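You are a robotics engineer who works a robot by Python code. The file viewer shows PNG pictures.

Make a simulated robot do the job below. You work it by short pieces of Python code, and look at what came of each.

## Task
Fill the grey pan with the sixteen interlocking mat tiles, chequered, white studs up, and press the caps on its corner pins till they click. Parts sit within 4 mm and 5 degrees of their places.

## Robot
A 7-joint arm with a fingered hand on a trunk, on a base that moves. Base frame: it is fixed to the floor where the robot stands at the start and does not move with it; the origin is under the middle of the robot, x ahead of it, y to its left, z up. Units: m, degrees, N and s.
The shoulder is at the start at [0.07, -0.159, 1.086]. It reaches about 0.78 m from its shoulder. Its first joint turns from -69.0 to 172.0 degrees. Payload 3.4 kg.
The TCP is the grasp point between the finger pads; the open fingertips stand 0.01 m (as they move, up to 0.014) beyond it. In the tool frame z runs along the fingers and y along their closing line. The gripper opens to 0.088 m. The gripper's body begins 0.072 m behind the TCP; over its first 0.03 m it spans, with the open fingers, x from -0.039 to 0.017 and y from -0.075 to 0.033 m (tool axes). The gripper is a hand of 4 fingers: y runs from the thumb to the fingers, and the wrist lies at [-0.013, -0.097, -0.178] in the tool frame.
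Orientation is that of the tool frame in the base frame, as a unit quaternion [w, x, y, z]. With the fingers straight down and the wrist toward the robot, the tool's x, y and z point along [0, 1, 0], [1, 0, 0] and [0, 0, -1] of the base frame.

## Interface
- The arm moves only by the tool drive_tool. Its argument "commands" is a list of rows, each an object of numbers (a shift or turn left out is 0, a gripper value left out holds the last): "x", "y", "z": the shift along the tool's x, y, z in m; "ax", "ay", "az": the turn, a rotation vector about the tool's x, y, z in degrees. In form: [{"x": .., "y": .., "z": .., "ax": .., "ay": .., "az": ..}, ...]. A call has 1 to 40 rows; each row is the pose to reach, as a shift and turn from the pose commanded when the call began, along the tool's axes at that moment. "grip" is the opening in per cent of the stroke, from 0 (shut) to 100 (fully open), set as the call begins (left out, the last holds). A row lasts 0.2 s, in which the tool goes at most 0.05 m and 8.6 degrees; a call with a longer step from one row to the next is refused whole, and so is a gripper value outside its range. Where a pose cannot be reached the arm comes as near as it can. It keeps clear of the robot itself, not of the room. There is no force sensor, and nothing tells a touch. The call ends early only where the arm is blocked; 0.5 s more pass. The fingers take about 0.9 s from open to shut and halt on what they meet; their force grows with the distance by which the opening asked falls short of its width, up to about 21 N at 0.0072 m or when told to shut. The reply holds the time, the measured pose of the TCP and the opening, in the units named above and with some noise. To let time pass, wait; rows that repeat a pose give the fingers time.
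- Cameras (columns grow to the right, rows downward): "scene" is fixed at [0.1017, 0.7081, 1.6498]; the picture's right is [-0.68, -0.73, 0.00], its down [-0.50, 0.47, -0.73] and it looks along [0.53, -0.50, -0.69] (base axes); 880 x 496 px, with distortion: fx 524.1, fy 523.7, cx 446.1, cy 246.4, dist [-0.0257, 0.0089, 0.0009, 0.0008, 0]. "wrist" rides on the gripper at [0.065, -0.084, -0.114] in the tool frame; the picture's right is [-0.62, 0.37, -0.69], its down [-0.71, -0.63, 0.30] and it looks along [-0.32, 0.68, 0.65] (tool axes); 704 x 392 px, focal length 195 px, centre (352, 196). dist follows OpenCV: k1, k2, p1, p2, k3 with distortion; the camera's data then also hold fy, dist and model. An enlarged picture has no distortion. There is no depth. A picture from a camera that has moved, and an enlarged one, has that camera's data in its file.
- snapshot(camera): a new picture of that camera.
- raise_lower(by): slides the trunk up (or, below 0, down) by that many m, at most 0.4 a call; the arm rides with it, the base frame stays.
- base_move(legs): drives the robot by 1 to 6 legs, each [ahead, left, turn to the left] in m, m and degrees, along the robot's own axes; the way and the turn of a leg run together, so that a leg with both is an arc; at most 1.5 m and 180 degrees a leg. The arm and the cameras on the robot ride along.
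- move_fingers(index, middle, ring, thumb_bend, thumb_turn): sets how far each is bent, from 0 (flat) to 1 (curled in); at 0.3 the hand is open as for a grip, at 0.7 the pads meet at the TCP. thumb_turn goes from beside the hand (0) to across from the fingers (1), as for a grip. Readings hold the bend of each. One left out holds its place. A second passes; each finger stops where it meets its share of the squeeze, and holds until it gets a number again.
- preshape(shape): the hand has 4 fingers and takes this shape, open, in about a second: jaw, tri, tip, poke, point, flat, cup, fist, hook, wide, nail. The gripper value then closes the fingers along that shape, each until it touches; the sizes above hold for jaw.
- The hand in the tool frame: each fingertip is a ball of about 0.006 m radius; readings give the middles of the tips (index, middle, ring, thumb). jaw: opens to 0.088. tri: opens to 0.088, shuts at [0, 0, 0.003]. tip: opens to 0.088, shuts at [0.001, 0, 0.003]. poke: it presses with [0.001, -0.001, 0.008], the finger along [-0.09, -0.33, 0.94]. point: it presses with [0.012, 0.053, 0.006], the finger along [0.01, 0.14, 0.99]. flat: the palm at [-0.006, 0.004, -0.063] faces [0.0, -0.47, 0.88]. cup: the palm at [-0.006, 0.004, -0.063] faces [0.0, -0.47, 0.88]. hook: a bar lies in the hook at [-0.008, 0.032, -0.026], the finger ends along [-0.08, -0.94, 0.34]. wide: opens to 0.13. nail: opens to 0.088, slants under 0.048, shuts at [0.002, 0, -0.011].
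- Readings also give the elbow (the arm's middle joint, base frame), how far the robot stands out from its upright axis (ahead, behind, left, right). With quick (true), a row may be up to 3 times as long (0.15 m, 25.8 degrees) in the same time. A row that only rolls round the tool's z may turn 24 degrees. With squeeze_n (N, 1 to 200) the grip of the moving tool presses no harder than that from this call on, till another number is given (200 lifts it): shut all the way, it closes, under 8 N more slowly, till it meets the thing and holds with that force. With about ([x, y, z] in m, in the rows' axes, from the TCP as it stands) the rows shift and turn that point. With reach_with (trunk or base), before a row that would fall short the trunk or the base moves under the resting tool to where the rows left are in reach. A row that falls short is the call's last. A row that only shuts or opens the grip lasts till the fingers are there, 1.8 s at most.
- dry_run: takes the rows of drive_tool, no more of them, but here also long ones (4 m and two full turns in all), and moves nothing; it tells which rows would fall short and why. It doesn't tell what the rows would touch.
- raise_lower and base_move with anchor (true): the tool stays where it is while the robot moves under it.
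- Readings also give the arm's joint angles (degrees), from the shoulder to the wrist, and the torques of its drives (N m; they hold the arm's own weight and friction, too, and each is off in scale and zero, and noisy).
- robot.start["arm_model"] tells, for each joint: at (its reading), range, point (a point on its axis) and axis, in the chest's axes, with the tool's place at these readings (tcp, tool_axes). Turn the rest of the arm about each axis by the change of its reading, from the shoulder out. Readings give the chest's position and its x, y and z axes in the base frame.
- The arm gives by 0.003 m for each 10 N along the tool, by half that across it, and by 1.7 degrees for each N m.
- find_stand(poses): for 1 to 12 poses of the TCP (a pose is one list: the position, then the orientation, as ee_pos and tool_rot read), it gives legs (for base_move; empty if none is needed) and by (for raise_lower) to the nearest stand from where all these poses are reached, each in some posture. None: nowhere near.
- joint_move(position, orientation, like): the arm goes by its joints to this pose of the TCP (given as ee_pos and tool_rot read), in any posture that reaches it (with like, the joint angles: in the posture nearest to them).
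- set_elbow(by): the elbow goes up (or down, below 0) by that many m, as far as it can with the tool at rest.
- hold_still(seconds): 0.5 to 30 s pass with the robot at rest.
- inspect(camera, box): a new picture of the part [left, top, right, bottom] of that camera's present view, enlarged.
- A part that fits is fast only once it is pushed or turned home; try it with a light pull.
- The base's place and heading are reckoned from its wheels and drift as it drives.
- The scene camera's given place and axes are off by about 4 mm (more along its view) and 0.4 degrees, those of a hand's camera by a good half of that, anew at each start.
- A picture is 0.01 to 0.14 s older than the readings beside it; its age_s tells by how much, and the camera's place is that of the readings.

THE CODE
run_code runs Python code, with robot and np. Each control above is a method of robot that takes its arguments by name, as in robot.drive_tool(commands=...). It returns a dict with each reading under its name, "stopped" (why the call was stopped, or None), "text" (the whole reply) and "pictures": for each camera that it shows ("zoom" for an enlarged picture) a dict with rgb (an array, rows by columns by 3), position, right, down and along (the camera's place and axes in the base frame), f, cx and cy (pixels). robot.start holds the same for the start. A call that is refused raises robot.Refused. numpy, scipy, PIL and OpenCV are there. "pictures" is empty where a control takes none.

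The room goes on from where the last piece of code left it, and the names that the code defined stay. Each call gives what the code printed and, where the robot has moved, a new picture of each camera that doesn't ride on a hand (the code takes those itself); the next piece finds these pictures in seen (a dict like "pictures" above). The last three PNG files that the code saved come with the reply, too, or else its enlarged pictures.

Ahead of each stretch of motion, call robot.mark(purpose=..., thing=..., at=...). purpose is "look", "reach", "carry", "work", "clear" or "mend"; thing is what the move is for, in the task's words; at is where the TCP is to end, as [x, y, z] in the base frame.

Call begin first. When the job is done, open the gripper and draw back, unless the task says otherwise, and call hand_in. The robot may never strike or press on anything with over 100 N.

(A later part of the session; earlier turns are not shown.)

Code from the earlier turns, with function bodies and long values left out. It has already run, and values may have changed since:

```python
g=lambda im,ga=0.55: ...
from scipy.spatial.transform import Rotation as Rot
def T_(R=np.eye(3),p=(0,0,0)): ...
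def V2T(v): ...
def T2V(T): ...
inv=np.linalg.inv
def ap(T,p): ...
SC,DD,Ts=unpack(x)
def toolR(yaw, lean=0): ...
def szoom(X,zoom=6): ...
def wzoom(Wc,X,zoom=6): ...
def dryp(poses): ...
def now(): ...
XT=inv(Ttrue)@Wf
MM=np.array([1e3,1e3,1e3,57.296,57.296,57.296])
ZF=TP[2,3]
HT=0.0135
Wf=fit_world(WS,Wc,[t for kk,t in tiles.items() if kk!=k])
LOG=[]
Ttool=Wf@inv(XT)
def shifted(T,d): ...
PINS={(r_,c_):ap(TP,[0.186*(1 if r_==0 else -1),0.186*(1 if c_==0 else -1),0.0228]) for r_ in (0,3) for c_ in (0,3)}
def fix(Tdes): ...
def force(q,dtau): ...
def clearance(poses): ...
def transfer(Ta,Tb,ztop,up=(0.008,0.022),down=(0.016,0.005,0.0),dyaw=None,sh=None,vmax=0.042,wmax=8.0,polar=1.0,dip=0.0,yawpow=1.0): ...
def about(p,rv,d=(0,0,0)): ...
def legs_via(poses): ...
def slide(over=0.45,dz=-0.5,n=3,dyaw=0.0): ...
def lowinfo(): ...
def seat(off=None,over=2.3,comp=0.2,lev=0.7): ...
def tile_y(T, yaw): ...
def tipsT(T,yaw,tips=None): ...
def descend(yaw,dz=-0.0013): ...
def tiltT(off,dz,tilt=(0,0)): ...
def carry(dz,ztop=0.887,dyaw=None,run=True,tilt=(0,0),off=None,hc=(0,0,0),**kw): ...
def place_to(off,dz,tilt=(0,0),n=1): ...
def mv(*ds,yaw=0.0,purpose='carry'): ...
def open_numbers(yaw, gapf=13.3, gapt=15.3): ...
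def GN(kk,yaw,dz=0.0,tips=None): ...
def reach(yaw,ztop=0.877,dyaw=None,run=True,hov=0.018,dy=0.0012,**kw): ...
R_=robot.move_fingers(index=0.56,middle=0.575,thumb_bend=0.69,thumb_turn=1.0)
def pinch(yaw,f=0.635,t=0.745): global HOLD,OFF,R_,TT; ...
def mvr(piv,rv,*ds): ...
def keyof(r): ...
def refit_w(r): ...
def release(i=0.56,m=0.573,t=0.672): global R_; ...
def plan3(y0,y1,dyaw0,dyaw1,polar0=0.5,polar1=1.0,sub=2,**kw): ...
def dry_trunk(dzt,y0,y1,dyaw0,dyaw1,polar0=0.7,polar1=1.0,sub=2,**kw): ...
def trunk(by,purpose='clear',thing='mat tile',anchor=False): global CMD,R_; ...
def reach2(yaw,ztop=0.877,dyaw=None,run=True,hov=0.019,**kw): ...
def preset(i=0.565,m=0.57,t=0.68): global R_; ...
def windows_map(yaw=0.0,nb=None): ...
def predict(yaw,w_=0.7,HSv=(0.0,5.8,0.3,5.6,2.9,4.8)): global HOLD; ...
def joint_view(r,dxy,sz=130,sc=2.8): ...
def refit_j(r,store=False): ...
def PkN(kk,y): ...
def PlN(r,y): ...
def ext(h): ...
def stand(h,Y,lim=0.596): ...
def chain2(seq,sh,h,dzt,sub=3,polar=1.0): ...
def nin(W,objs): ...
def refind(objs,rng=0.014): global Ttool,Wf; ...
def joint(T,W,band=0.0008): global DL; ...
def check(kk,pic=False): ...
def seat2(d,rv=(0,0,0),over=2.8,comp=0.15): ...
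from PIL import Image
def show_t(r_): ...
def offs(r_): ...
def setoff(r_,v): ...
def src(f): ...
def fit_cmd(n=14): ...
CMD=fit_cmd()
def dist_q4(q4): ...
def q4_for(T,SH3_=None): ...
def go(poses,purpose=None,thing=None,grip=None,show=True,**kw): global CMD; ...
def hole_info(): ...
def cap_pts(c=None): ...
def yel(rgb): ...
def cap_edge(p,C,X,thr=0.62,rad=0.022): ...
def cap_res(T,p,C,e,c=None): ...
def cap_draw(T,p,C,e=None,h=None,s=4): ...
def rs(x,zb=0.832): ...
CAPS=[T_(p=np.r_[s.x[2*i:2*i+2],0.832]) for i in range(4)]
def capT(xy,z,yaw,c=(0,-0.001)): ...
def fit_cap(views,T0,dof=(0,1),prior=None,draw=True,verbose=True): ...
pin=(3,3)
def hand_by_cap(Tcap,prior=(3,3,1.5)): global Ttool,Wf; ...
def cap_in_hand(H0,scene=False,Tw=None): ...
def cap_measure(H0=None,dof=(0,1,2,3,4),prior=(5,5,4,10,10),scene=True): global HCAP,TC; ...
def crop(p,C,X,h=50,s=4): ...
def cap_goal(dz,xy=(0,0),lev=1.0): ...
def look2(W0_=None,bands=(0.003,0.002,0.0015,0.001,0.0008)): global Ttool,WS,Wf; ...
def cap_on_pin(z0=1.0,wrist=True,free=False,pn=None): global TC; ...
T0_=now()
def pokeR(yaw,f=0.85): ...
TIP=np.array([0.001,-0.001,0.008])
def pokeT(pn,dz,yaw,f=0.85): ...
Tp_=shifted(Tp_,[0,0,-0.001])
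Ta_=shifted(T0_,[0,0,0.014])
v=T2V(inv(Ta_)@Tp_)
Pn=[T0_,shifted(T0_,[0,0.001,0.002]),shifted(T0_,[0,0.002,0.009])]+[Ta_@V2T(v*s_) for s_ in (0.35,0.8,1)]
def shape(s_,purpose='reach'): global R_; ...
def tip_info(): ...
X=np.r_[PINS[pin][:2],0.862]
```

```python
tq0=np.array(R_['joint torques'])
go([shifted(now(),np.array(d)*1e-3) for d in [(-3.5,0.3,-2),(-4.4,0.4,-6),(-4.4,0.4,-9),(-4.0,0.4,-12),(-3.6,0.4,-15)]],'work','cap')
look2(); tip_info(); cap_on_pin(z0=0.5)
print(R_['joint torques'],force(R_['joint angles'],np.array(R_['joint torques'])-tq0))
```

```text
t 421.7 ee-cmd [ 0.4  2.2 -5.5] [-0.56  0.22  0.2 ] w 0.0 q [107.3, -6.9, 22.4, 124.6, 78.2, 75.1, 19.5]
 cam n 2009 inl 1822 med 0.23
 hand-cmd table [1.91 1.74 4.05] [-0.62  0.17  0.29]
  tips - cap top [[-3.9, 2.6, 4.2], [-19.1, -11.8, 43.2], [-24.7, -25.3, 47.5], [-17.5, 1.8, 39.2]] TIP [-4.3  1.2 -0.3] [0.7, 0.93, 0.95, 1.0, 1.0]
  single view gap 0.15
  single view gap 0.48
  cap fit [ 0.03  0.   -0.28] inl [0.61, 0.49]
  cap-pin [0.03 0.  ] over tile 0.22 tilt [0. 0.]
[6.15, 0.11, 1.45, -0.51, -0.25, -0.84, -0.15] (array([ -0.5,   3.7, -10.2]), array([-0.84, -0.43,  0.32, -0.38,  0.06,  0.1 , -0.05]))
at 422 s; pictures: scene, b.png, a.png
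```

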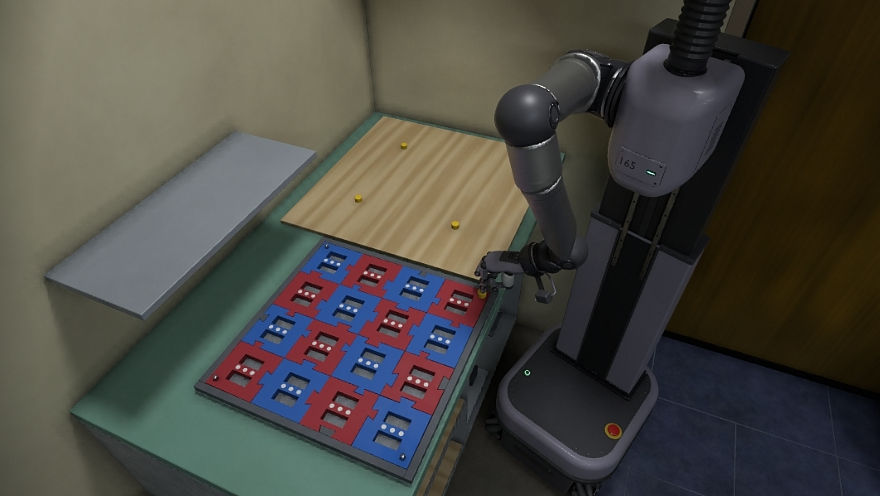

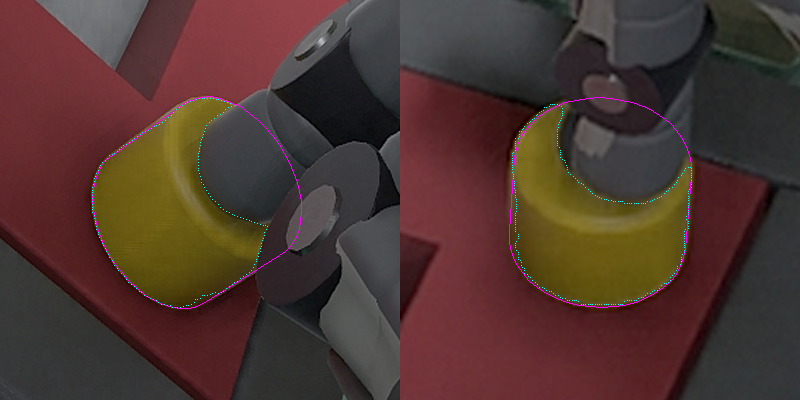

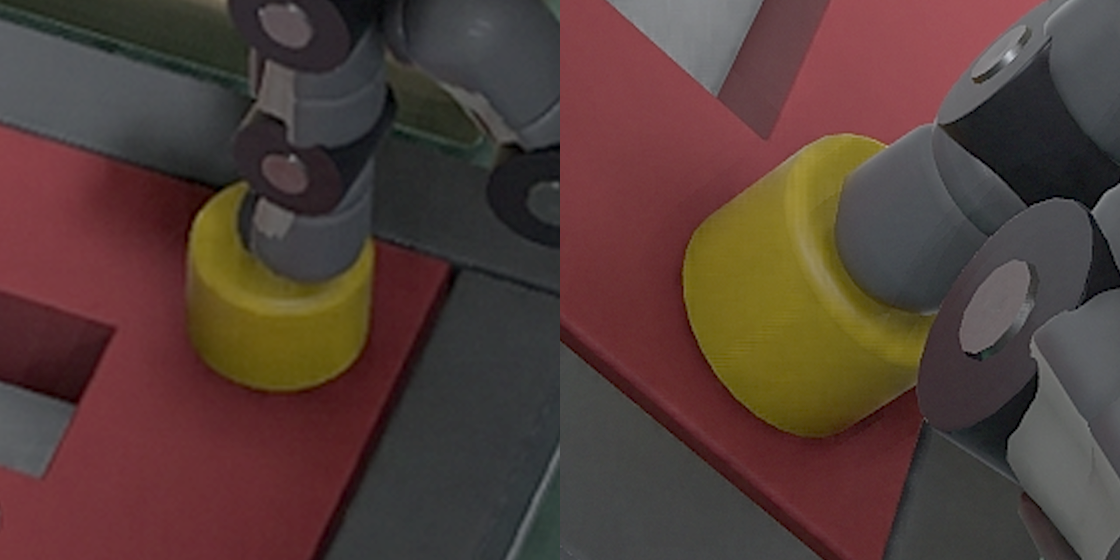

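```python
go([shifted(now(),np.array(d)*1e-3) for d in [(1.0,-0.5,-2.0),(1.5,-0.8,-4.0)]],'work','cap')
look2(); tip_info(); cap_on_pin(z0=0.2)
print(R_['joint torques'],force(R_['joint angles'],np.array(R_['joint torques'])-tq0))
```

```text
t 422.4 ee-cmd [ 2.6  2.4 -8.1] [-0.86  0.58  0.08] w 0.0 q [107.2, -6.9, 22.1, 124.6, 77.8, 75.2, 19.9]
 cam n 2022 inl 1847 med 0.23
 hand-cmd table [1.81 2.74 8.18] [-0.88  0.48  0.28]
  tips - cap top [[-3.1, 2.0, 6.3], [-17.9, -11.8, 43.2], [-23.4, -25.4, 47.4], [-16.3, 1.8, 39.3]] TIP [-2.9  1.4 -0.2] [0.71, 0.93, 0.95, 1.0, 1.0]
  single view gap 0.15
  single view gap 0.37
  cap fit [-0.07  0.07  0.11] inl [0.6, 0.53]
  cap-pin [-0.07  0.07] over tile 0.31 tilt [0. 0.]
[2.67, 0.38, 1.14, 0.22, -0.2, -2.31, -0.3] (array([  2.4,   5.7, -20.4]), array([-0.95, -0.42,  0.22, -0.19, -0.01,  0.12, -0.02]))
at 422 s; pictures: scene, b.png, a.png
```

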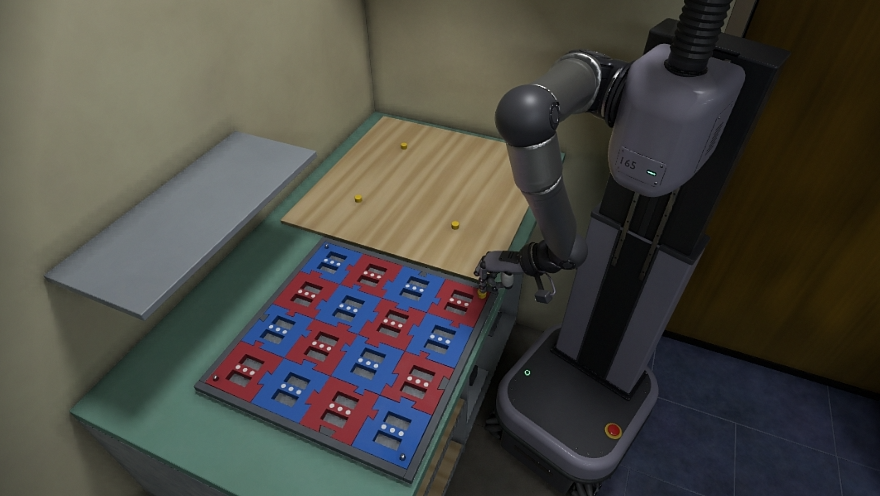

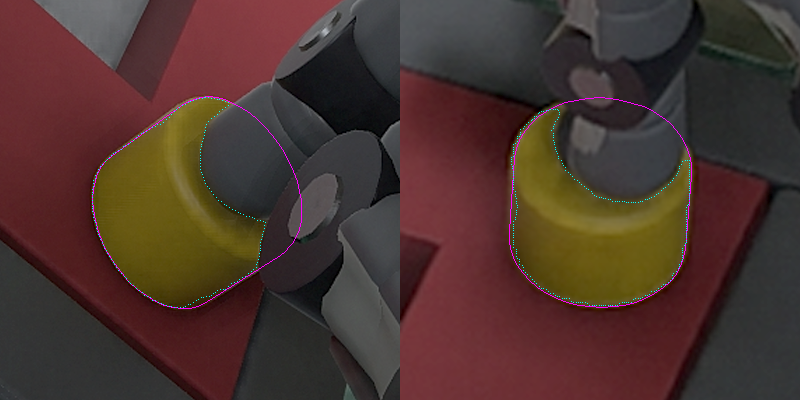

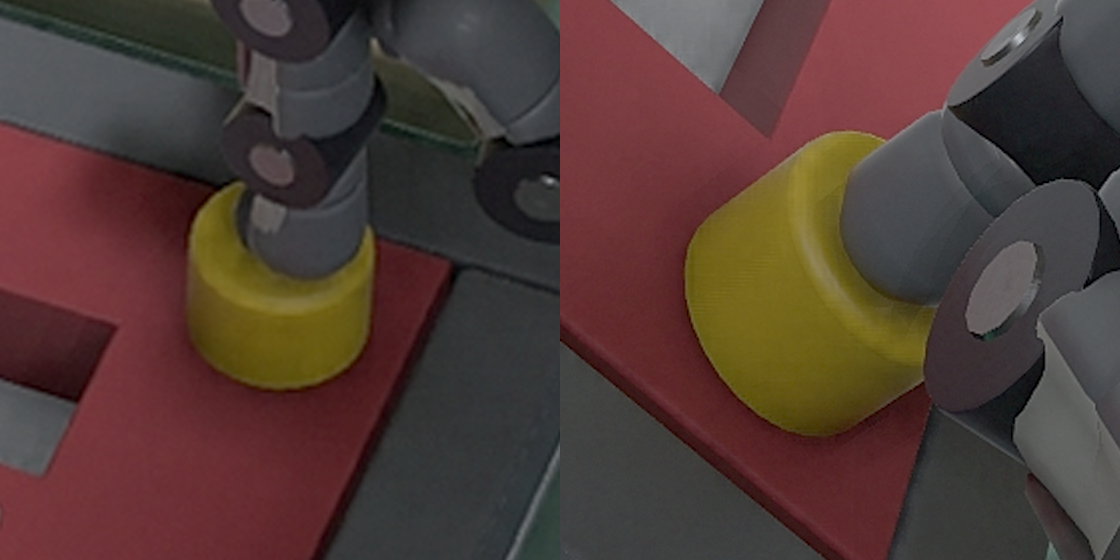

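```python
ZP=ZF+HT+0.0115
HC_=np.array([0.0022,0.0012,-0.0008])   # hand minus command here, unloaded
Tb_=shifted(capT(PINS[pin][:2],ZP+0.017,0,(0,-0.0005)),-HC_)
Ta_=shifted(now(),[-0.001,0.0005,0.013]); v=T2V(inv(Ta_)@Tb_)
Pn=[shifted(now(),[-0.001,0.0005,0.008])]+[shifted(Ta_@V2T(v*s_),[0,0,z]) for s_,z in ((0.1,0.002),(0.45,0.003),(0.82,0.001),(1,0))]
print(dryp(Pn),[int(q4_for(p)) for p in Pn],np.round([p[:3,3] for p in Pn],4))
go(Pn,'clear','cap')
shape('tri'); look2(); cap_on_pin(z0=0.2); tip_info()
```

```text
every row is in reach [127, 129, 131, 131, 132] [[ 0.5906 -0.0933  0.8575]
 [ 0.5911 -0.0931  0.865 ]
 [ 0.593  -0.0927  0.8677]
 [ 0.595  -0.0922  0.8675]
 [ 0.596  -0.092   0.8673]]
t 424.0 ee-cmd [ 1.2 -1.1  0.7] [-0.35  0.09 -0.27] w 0.0 q [116.9, 7.6, 20.5, 130.5, 72.6, 60.5, 6.7]
tri [0.33, 0.35, 0.95, 0.33, 0.98] 0.0802 [[6.4, 45.2, 3.4], [-7.7, 44.7, 3.8], [-21.4, -6.3, -45.6], [-0.1, -47.3, 1.7]]
 cam n 2203 inl 2056 med 0.22
 hand-cmd table [ 2.65  2.07 -0.87] [-0.27  0.15 -0.04]
  single view gap -0.05
  single view gap 0.44
  cap fit [-0.17  0.11  0.21] inl [1.0, 0.85]
  cap-pin [-0.17  0.11] over tile 0.41 tilt [0. 0.]
  tips - cap top [[46.2, 7.3, 13.3], [45.7, -6.8, 12.8], [-5.5, -20.7, 61.9], [-46.3, 0.7, 14.5]] TIP [-0.   1.9  8.4] [0.33, 0.35, 0.95, 0.33, 0.98]
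at 425 s; pictures: scene, b.png, a.png
```

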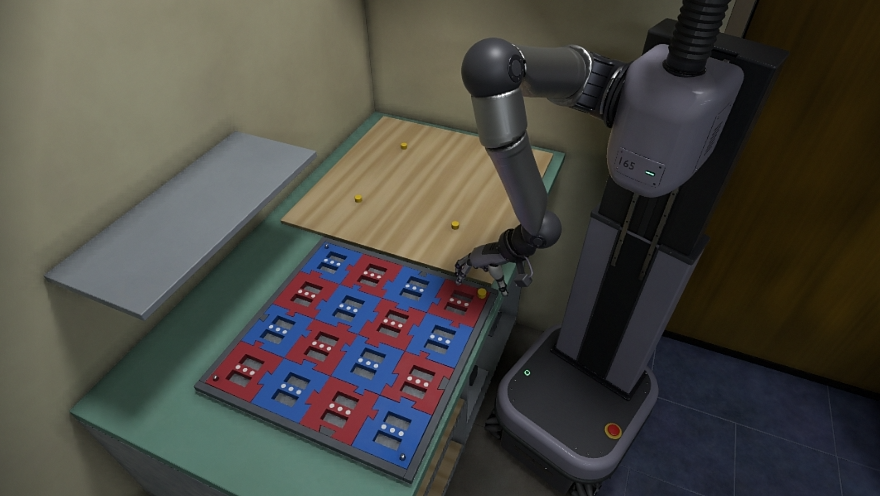

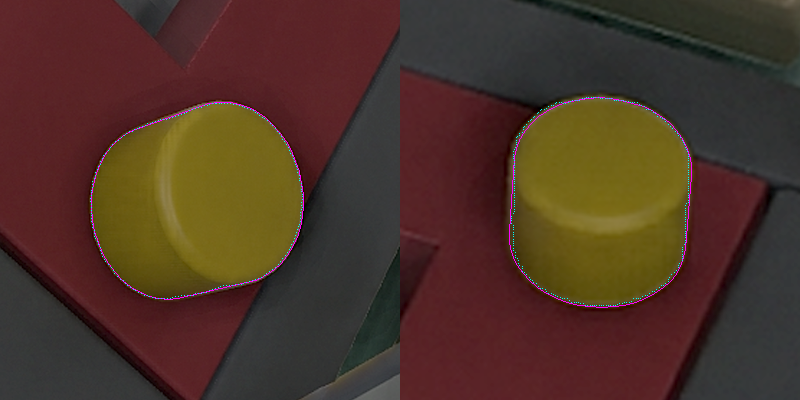

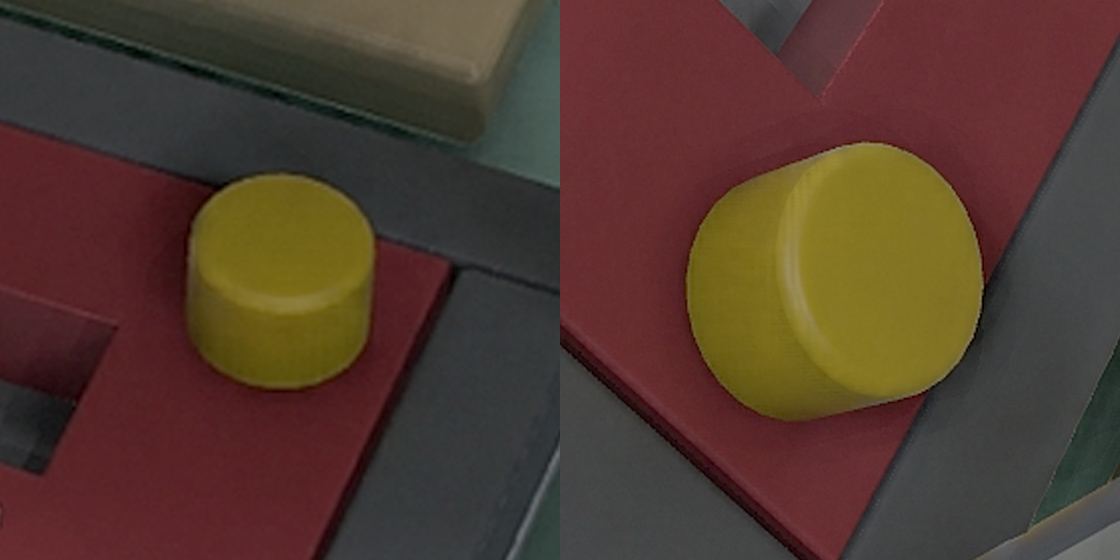

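```python
Tf=fix(capT(PINS[pin][:2],ZP,0,(0,-0.0005)))
go([shifted(Tf,[0,0,z]) for z in (0.013,0.007,0.002,0)],'reach','cap',grip=32,show=False)
go([now()],'work','cap',grip=8,squeeze_n=4)
look2(); tip_info(); tq0=np.array(R_['joint torques']); cap_on_pin(z0=0.2)
```

```text
t 428.0 ee-cmd [0.7 0.7 0.5] [-0.18  0.09 -0.15] w 0.0142 q [113.6, 6.9, 19.8, 128.3, 70.9, 60.0, 8.1]
 cam n 2045 inl 1880 med 0.21
 hand-cmd table [ 2.56  2.26 -0.38] [-0.19  0.09 -0.08]
  tips - cap top [[10.5, 8.3, -4.3], [11.2, -6.3, -3.6], [-4.9, -21.0, 50.7], [-14.8, -0.2, -2.4]] TIP [-0.7  1.1 -8. ] [0.66, 0.66, 0.99, 0.61, 1.0]
  single view gap -0.03
  single view gap 0.53
  cap fit [-0.32  0.24  0.49] inl [0.7, 0.69]
  cap-pin [-0.32  0.24] over tile 0.69 tilt [0. 0.]
at 428 s; pictures: scene, b.png, a.png
```

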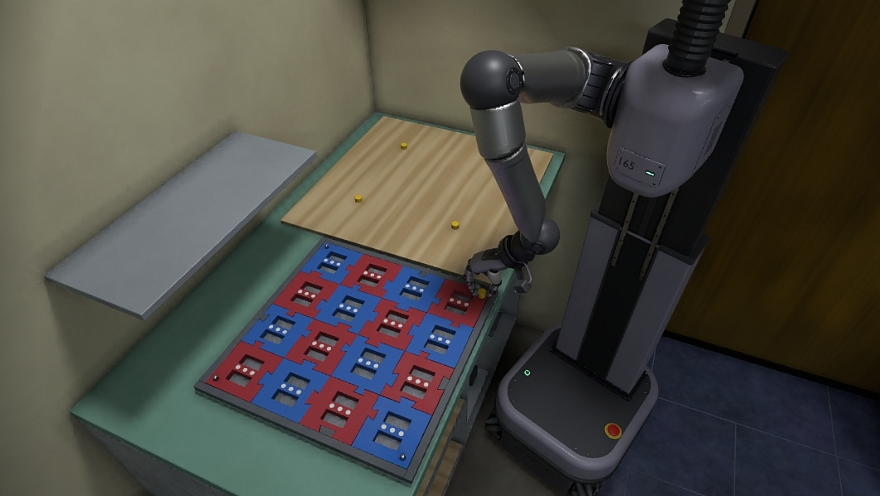

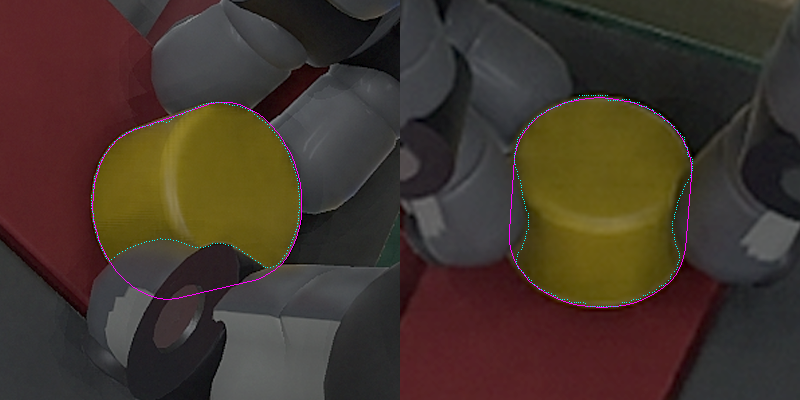

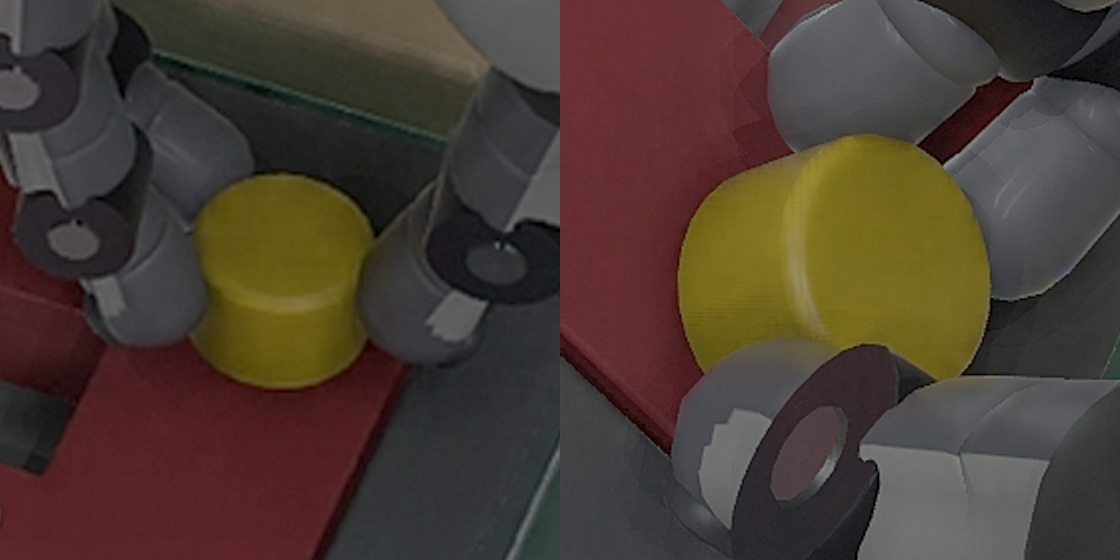

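```python
go([shifted(now(),[0,0,z]) for z in (0.0015,0.003)],'work','cap')
look2(); tip_info(); cap_on_pin(z0=0.2)
print(R_['joint torques'],force(R_['joint angles'],np.array(R_['joint torques'])-tq0))
```

```text
t 428.9 ee-cmd [0.9 2.  1.8] [-0.18  0.09 -0.3 ] w 0.0139 q [113.9, 7.1, 19.7, 128.6, 70.8, 59.9, 8.1]
 cam n 2056 inl 1890 med 0.21
 hand-cmd table [ 3.15  1.7  -2.15] [-0.17  0.07 -0.12]
  tips - cap top [[10.0, 7.7, -2.8], [11.3, -7.6, -1.9], [-4.3, -21.5, 52.0], [-14.8, -1.1, -1.1]] TIP [-0.1  0.6 -6.8] [0.66, 0.67, 0.99, 0.61, 1.0]
  single view gap -0.02
  single view gap 0.55
  cap fit [-0.27  0.2   0.43] inl [0.7, 0.65]
  cap-pin [-0.27  0.2 ] over tile 0.63 tilt [0. 0.]
[10.34, 0.44, 0.5, 0.26, 0.48, 0.73, -0.05] (array([ 0.5, -1.1,  1.9]), array([ 0.45,  0.55, -0.05, -0.21,  0.1 , -0.08, -0.06]))
at 429 s; pictures: scene, b.png, a.png
```

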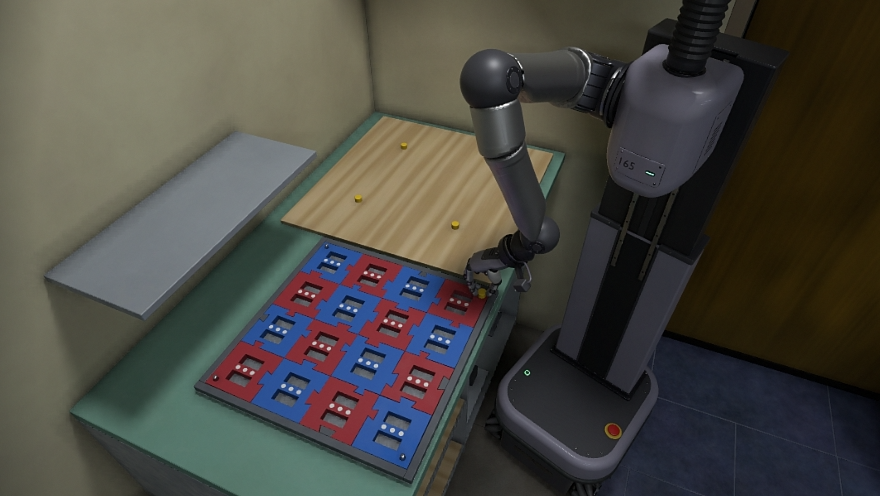

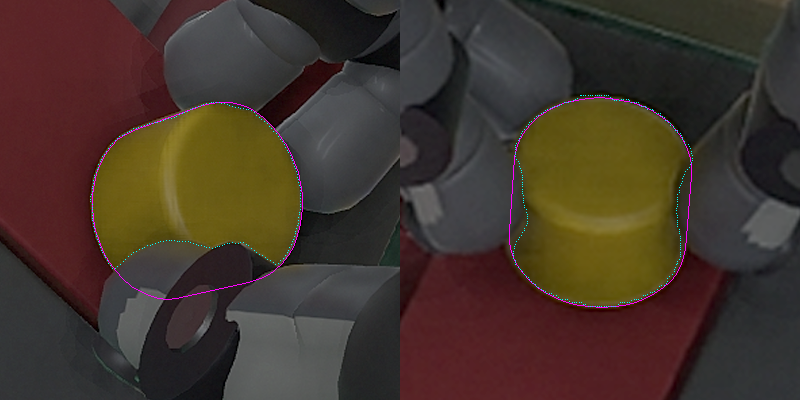

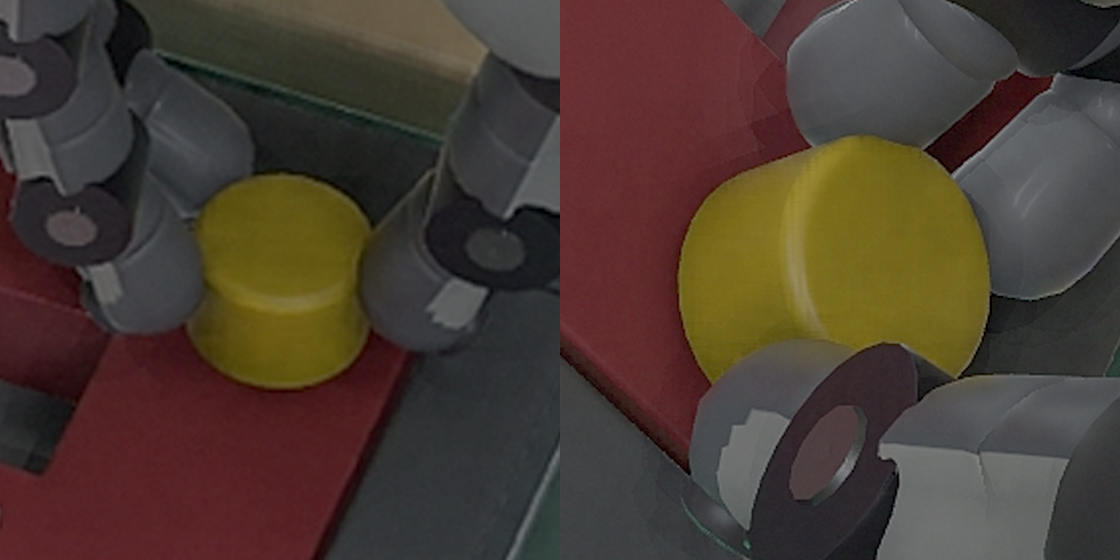

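```python
ci=1; pin=(0,3); YW=20; SHX=(0.492,-0.332)
ZG=0.844
Pr=transfer(now(),shifted(capT(CAPS[ci][:2,3],ZG+0.027,YW,(0,-0.0005)),[-0.001,0,0.001]),0.880,up=(0.002,0.012,0.022),down=(0.005,0.0015,0),polar=1.0,sh=SHX)
print(len(Pr),dryp(Pr),clearance(Pr),[int(q4_for(p)) for p in Pr]); print(np.round([p[:3,3] for p in Pr][::2],3))
assert max(q4_for(p) for p in Pr)<136
go(Pr,'reach','cap',grip=36)
hand_by_cap(CAPS[ci],prior=(6,6,2))
cap_on_pin(z0=0.2,wrist=False,pn=(3,3))
```

```text
25 every row is in reach 0.08356074381899158 [130, 132, 133, 132, 129, 126, 122, 119, 115, 112, 108, 105, 101, 98, 95, 91, 87, 84, 80, 76, 72, 69, 67, 67, 66]
[[ 0.595 -0.093  0.855]
 [ 0.595 -0.093  0.875]
 [ 0.643 -0.073  0.879]
 [ 0.724 -0.062  0.88 ]
 [ 0.804 -0.079  0.88 ]
 [ 0.877 -0.118  0.88 ]
 [ 0.936 -0.175  0.88 ]
 [ 0.979 -0.245  0.88 ]
 [ 1.005 -0.323  0.88 ]
 [ 1.013 -0.404  0.88 ]
 [ 1.005 -0.486  0.878]
 [ 0.992 -0.536  0.877]
 [ 0.992 -0.536  0.872]]
t 434.4 ee-cmd [ 0.9 -0.7 -1.9] [-0.26 -0.01  0.13] w 0.0318 q [146.7, 76.0, -89.0, 73.3, -77.6, 49.0, 63.7]
  cap fit [-2.12 -0.19  0.03] inl [0.91]
  hand-cmd table [2.61 0.6  0.87] cap centre in tool [-0.  -2.4 34.9]
  single view gap 0.51
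  cap fit [ 0.04 -0.04  0.24] inl [0.78]
  cap-pin [ 0.04 -0.04] over tile 0.44 tilt [0. 0.]
at 434 s; pictures: scene, b.png, a.png
```

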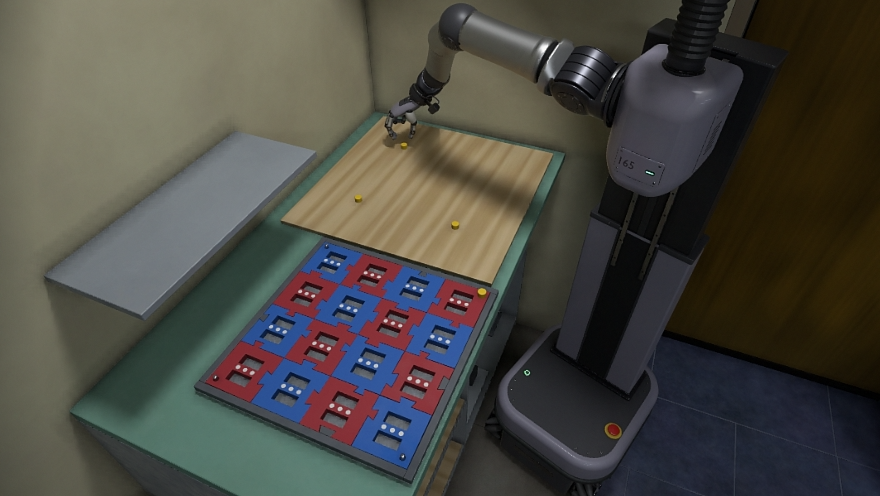

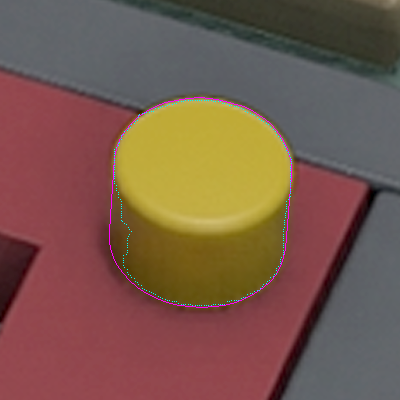

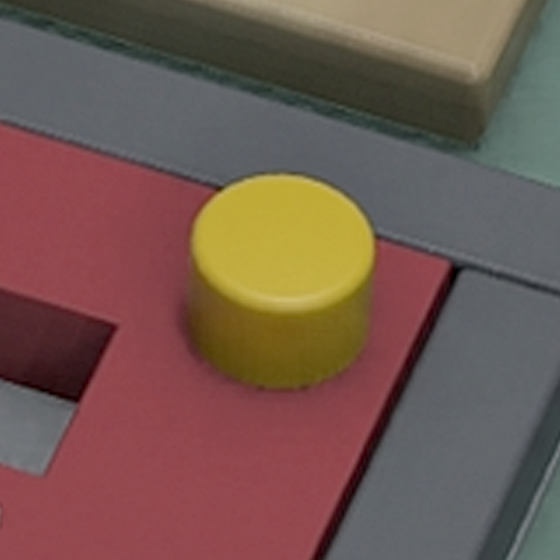

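```python
Tf=shifted(fix(capT(CAPS[ci][:2,3],ZG,YW,(0,-0.0005))),[0,0,0.0008])
go([shifted(Tf,[0,0,z]) for z in (0.018,0.006,0.0)],'reach','cap',grip=30)
print(R_['bend'],(np.array(R_['fingertips'])*1000).round(1).tolist())
hand_by_cap(CAPS[ci],prior=(6,6,2))
X=ap(CAPS[ci],[0,0,0.012]); Image.fromarray(g(crop(szoom(X,6),SC,X,h=100,s=3),0.6)).save('c.png')
```

```text
t 435.6 ee-cmd [ 0.8  1.  -3.8] [-0.46 -0.06  0.06] w 0.026 q [147.0, 80.3, -86.6, 69.6, -77.9, 46.3, 62.3]
[0.57, 0.58, 0.95, 0.58, 1.0] [[7.0, 19.2, 4.1], [-6.6, 18.4, 3.0], [-21.8, -5.7, -45.8], [0.0, -19.5, 2.2]]
  cap fit [-2.57 -0.21  1.81] inl [0.83]
  hand-cmd table [ 3.16 -0.2   1.53] cap centre in tool [ 1.  -0.6  7.5]
at 436 s; pictures: scene, b.png, a.png, c.png
```

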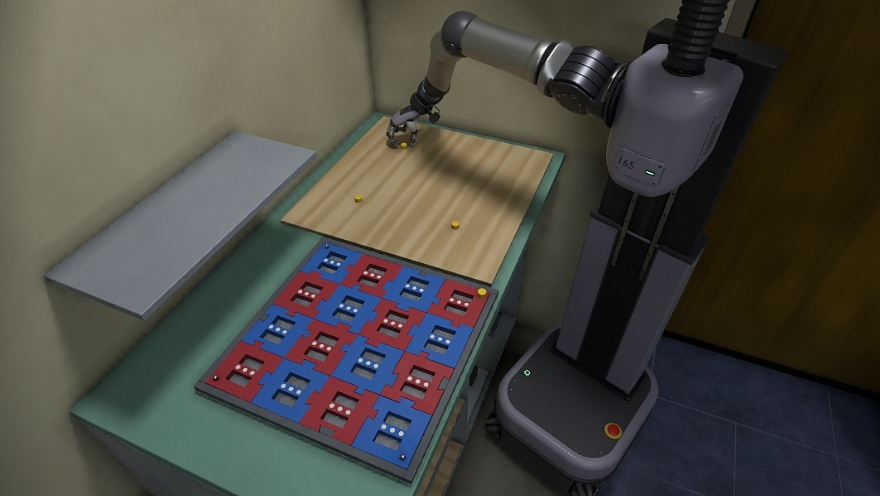

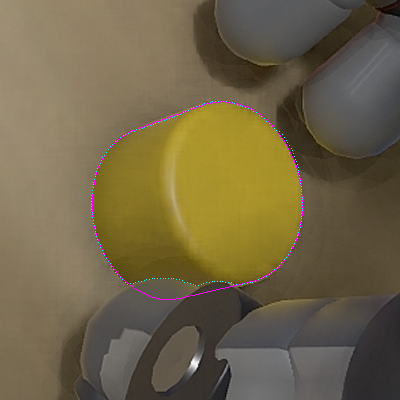

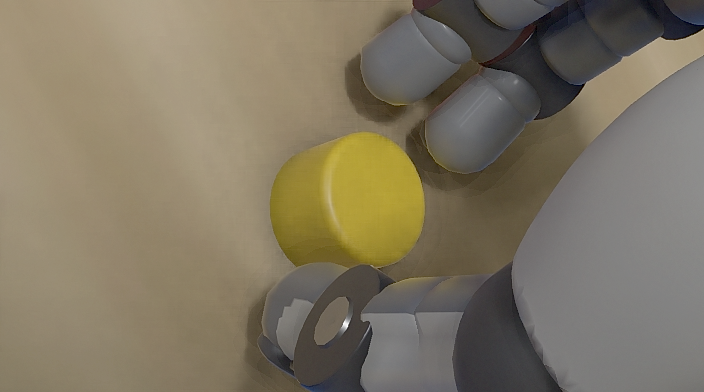

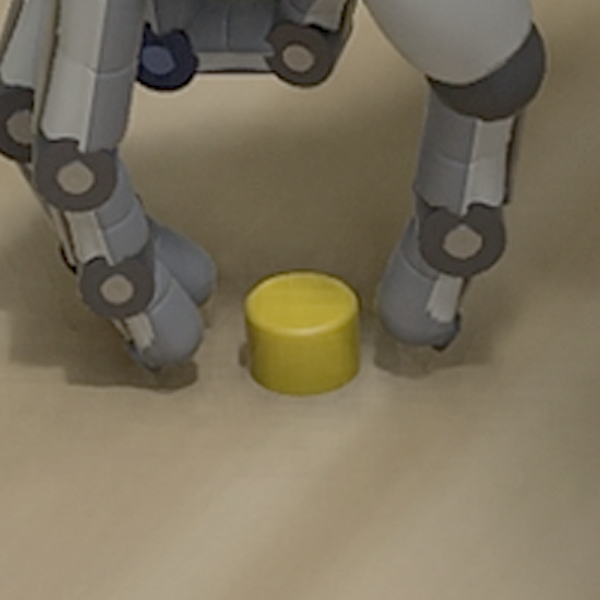

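```python
Tn_=now()@T_(p=[0.0007,0,0.0019])
go([Tn_]*3,'reach','cap',grip=8,squeeze_n=5)
print(R_['bend'],(np.array(R_['fingertips'])*1000).round(1).tolist())
HCAP=cap_in_hand(T_(np.diag([1.,-1,-1]),[0,-0.001,0.0115]))
X=ap(CAPS[ci],[0,0,0.012]); Image.fromarray(g(crop(szoom(X,6),SC,X,h=100,s=3),0.6)).save('c.png')
```

```text
t 436.8 ee-cmd [-0.2  2.4 -2.3] [-0.46 -0.06  0.06] w 0.0111 q [147.1, 80.6, -86.2, 69.4, -78.0, 46.0, 62.1]
[0.64, 0.66, 0.97, 0.64, 1.0] [[6.4, 10.7, 4.7], [-6.5, 11.0, 3.0], [-20.7, -5.7, -48.6], [-0.1, -12.8, 2.1]]
  cap fit [ 0.26  1.72 -0.9   2.61 -2.53] inl [0.69]
  cap centre in tool [0.26 0.72 4.6 ] axis [2.5 2.6]
at 437 s; pictures: scene, b.png, a.png, c.png
```

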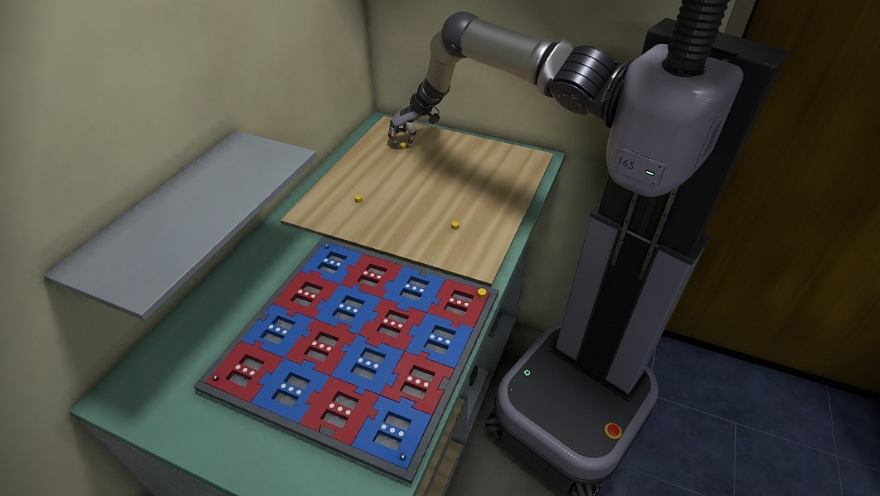

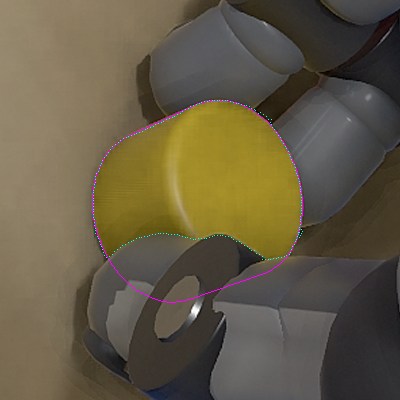

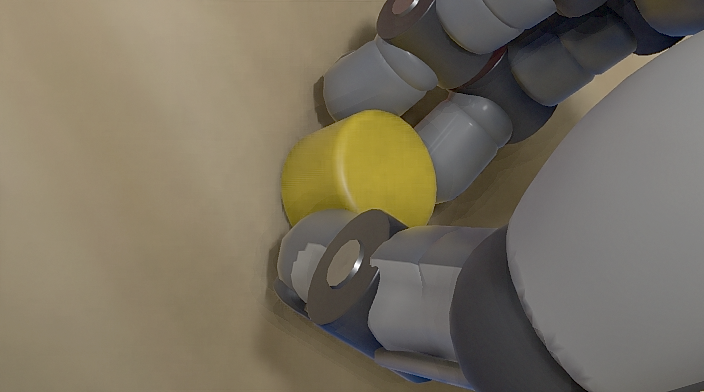

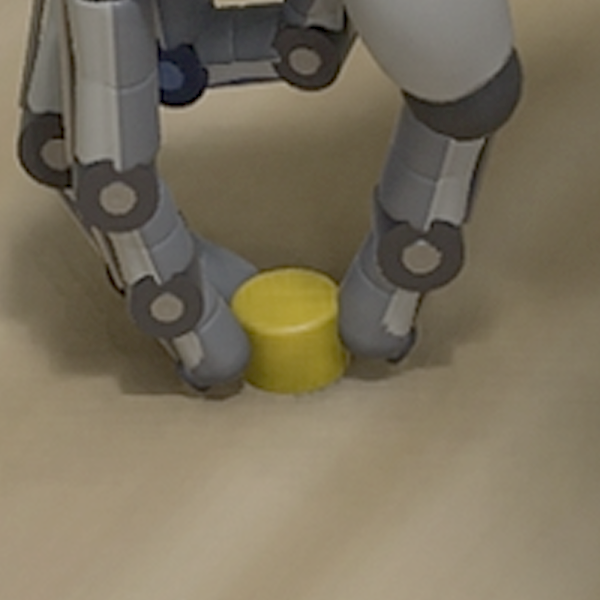

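```python
def cap_over(pn,dz,yaw,hc=(0,0,0)):
    Rm=toolR(yaw); return T_(Rm,PINS[pn]+np.array([0,0,dz])-Rm@HCAP[:3,3]-np.array(hc)*1e-3)
Pc=transfer(now(),cap_over(pin,0.005,YW,(2.0,0,0)),0.876,up=(0.008,0.02),down=(0.006,0.002,0),polar=0.0,sh=SHX)
print(len(Pc),dryp(Pc),clearance(Pc),[int(q4_for(p)) for p in Pc])
go(Pc,'carry','cap')
k=None; cap_measure()
```

```text
17 every row is in reach 0.04338804795149776 [64, 66, 70, 76, 83, 87, 91, 93, 94, 95, 94, 92, 89, 85, 83, 82, 82]
t 440.8 ee-cmd [-2.  -0.1 -0.3] [-0.15 -0.06  0.02] w 0.0098 q [113.0, 31.3, -26.3, 84.1, -14.3, 9.5, 33.3]
 cam n 696 inl 551 med 0.4
 hand-cmd [-2.95  2.79  0.34  0.21 -0.    0.29] table [ 3.63 -1.82 -0.34] read-cmd [-4.3   1.39  0.68  0.03 -0.13  0.14]
  cap fit [ 0.13 -0.95  0.44 -2.07  5.51] inl [0.47, 0.42]
  cap bottom - pin top [ 1.15 -3.    5.16] over tile 14.46 tilt [7.3 5.4] | in tool [-0.67  0.52  4.16] [2.6 8.4]
  tq [10.09, -2.74, -1.82, -3.38, 0.22, 0.52, 0.0] [0.65, 0.67, 1.0, 0.64, 1.0] 0.0098
at 441 s; pictures: scene, b.png, a.png
```

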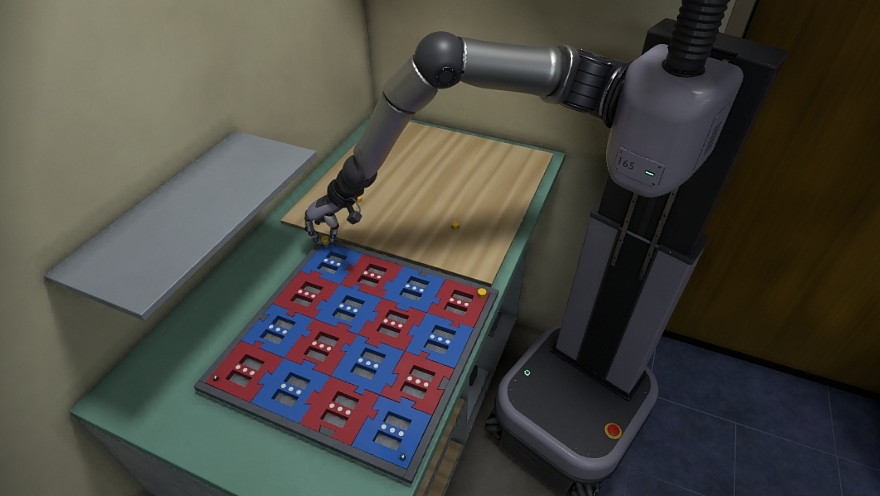

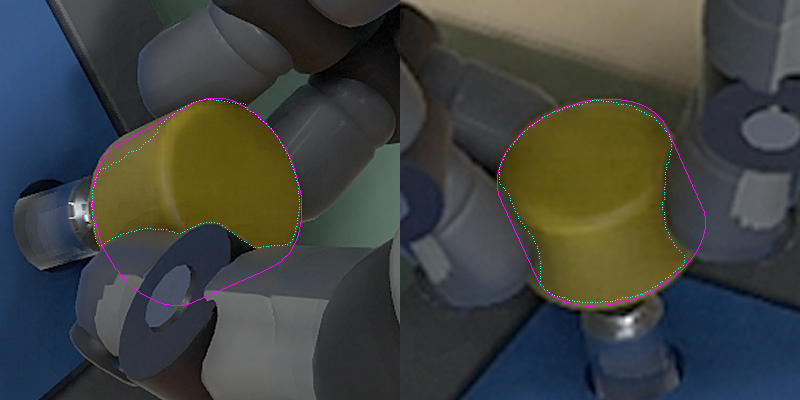

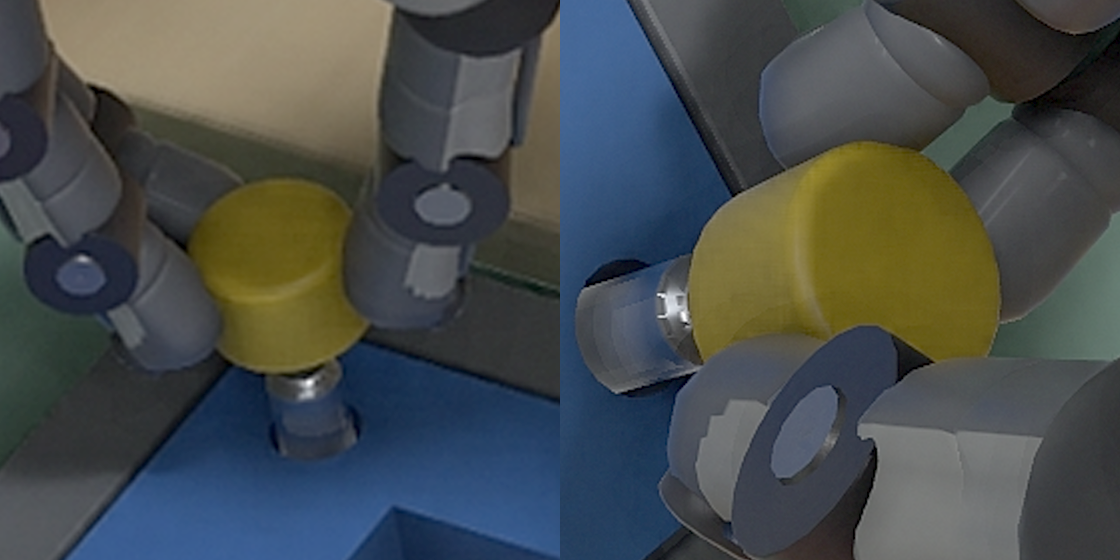

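```python
rv,d=cap_goal(1.8,lev=1.1); print(rv.round(1),d.round(1))
d[1]-=0.5
Pn=[about(TC[:3,3],rv*a,[d[0]*b,d[1]*b,d[2]*c])@now() for a,b,c in [(0.4,0.45,0.1),(0.85,0.9,0.55),(1,1,1)]]
print(dryp(Pn),clearance(Pn))
go(Pn,'carry','cap'); cap_measure()
```

```text
[ 6. -8.  0.] [-1.1  3.  -3.4]
every row is in reach 0.058395992865570116
t 442.5 ee-cmd [-0.1  0.2 -0.2] [-0.02 -0.17  0.19] w 0.0097 q [108.4, 25.6, -29.2, 90.2, -6.1, 26.4, 35.2]
 cam n 779 inl 612 med 0.36
 hand-cmd [-1.11  2.61  0.26  0.   -0.05  0.39] table [ 2.84 -0.14  0.12] read-cmd [-1.2   1.27 -1.07 -0.15 -0.06  0.17]
  cap fit [-0.22  0.12  0.37  4.15  1.82] inl [0.44, 0.48]
  cap bottom - pin top [-1.19  1.72  2.34] over tile 11.64 tilt [ 0.9 -4.7] | in tool [-0.47  0.42  3.77] [-1.9  8.7]
  tq [9.9, -2.96, -2.45, -2.89, 0.4, 0.51, 0.01] [0.65, 0.67, 1.0, 0.64, 1.0] 0.0097
at 443 s; pictures: scene, b.png, a.png
```

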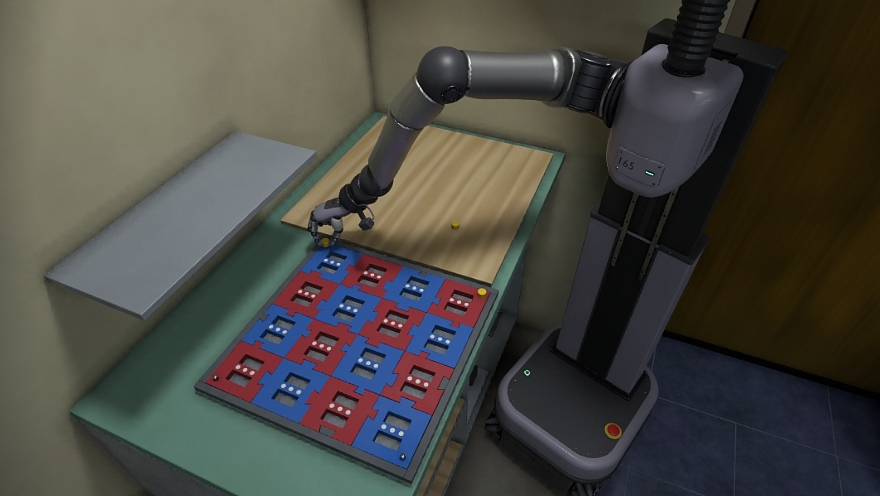

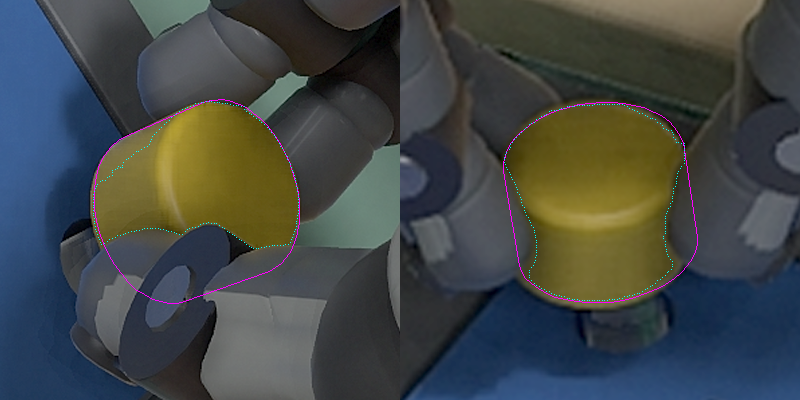

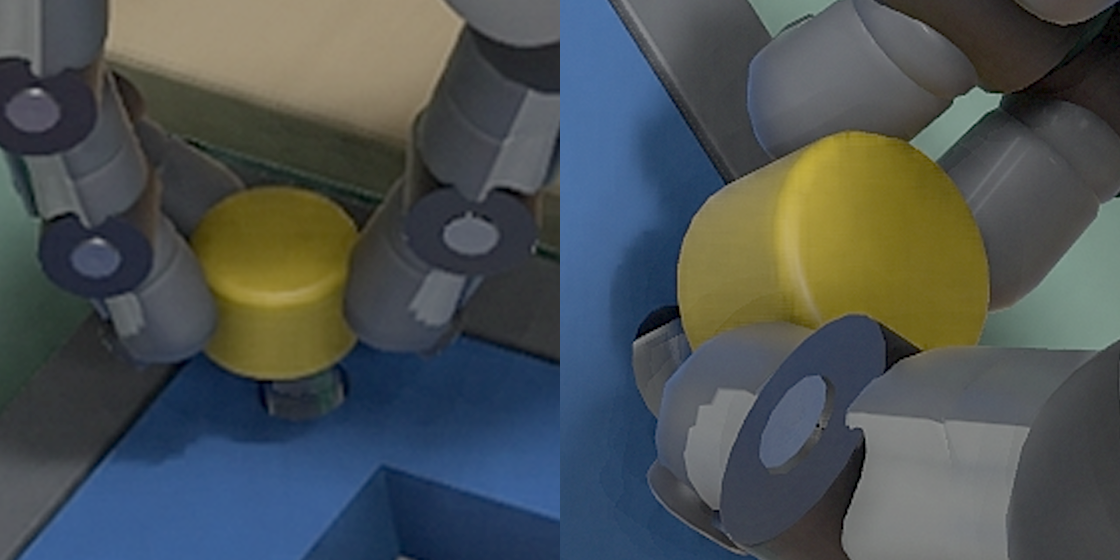

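```python
_ce=cap_edge
THR=0.42
def cap_edge(p,C,X,thr=None,rad=0.022): return _ce(p,C,X,thr or THR,rad)
cap_measure()
```

```text
cam n 779 inl 615 med 0.36
 hand-cmd [-1.11  2.61  0.27  0.   -0.05  0.39] table [ 2.84 -0.14  0.12] read-cmd [-1.2   1.27 -1.07 -0.15 -0.06  0.17]
  cap fit [ 0.2   0.05 -0.25 -6.01 -9.5 ] inl [0.56, 0.55]
  cap bottom - pin top [0.   1.14 2.13] over tile 11.43 tilt [-8.6  1.3] | in tool [-0.5   0.58  4.05] [6.9 1.8]
  tq [9.9, -2.96, -2.45, -2.89, 0.4, 0.51, 0.01] [0.65, 0.67, 1.0, 0.64, 1.0] 0.0097
at 443 s; pictures: b.png, a.png
```

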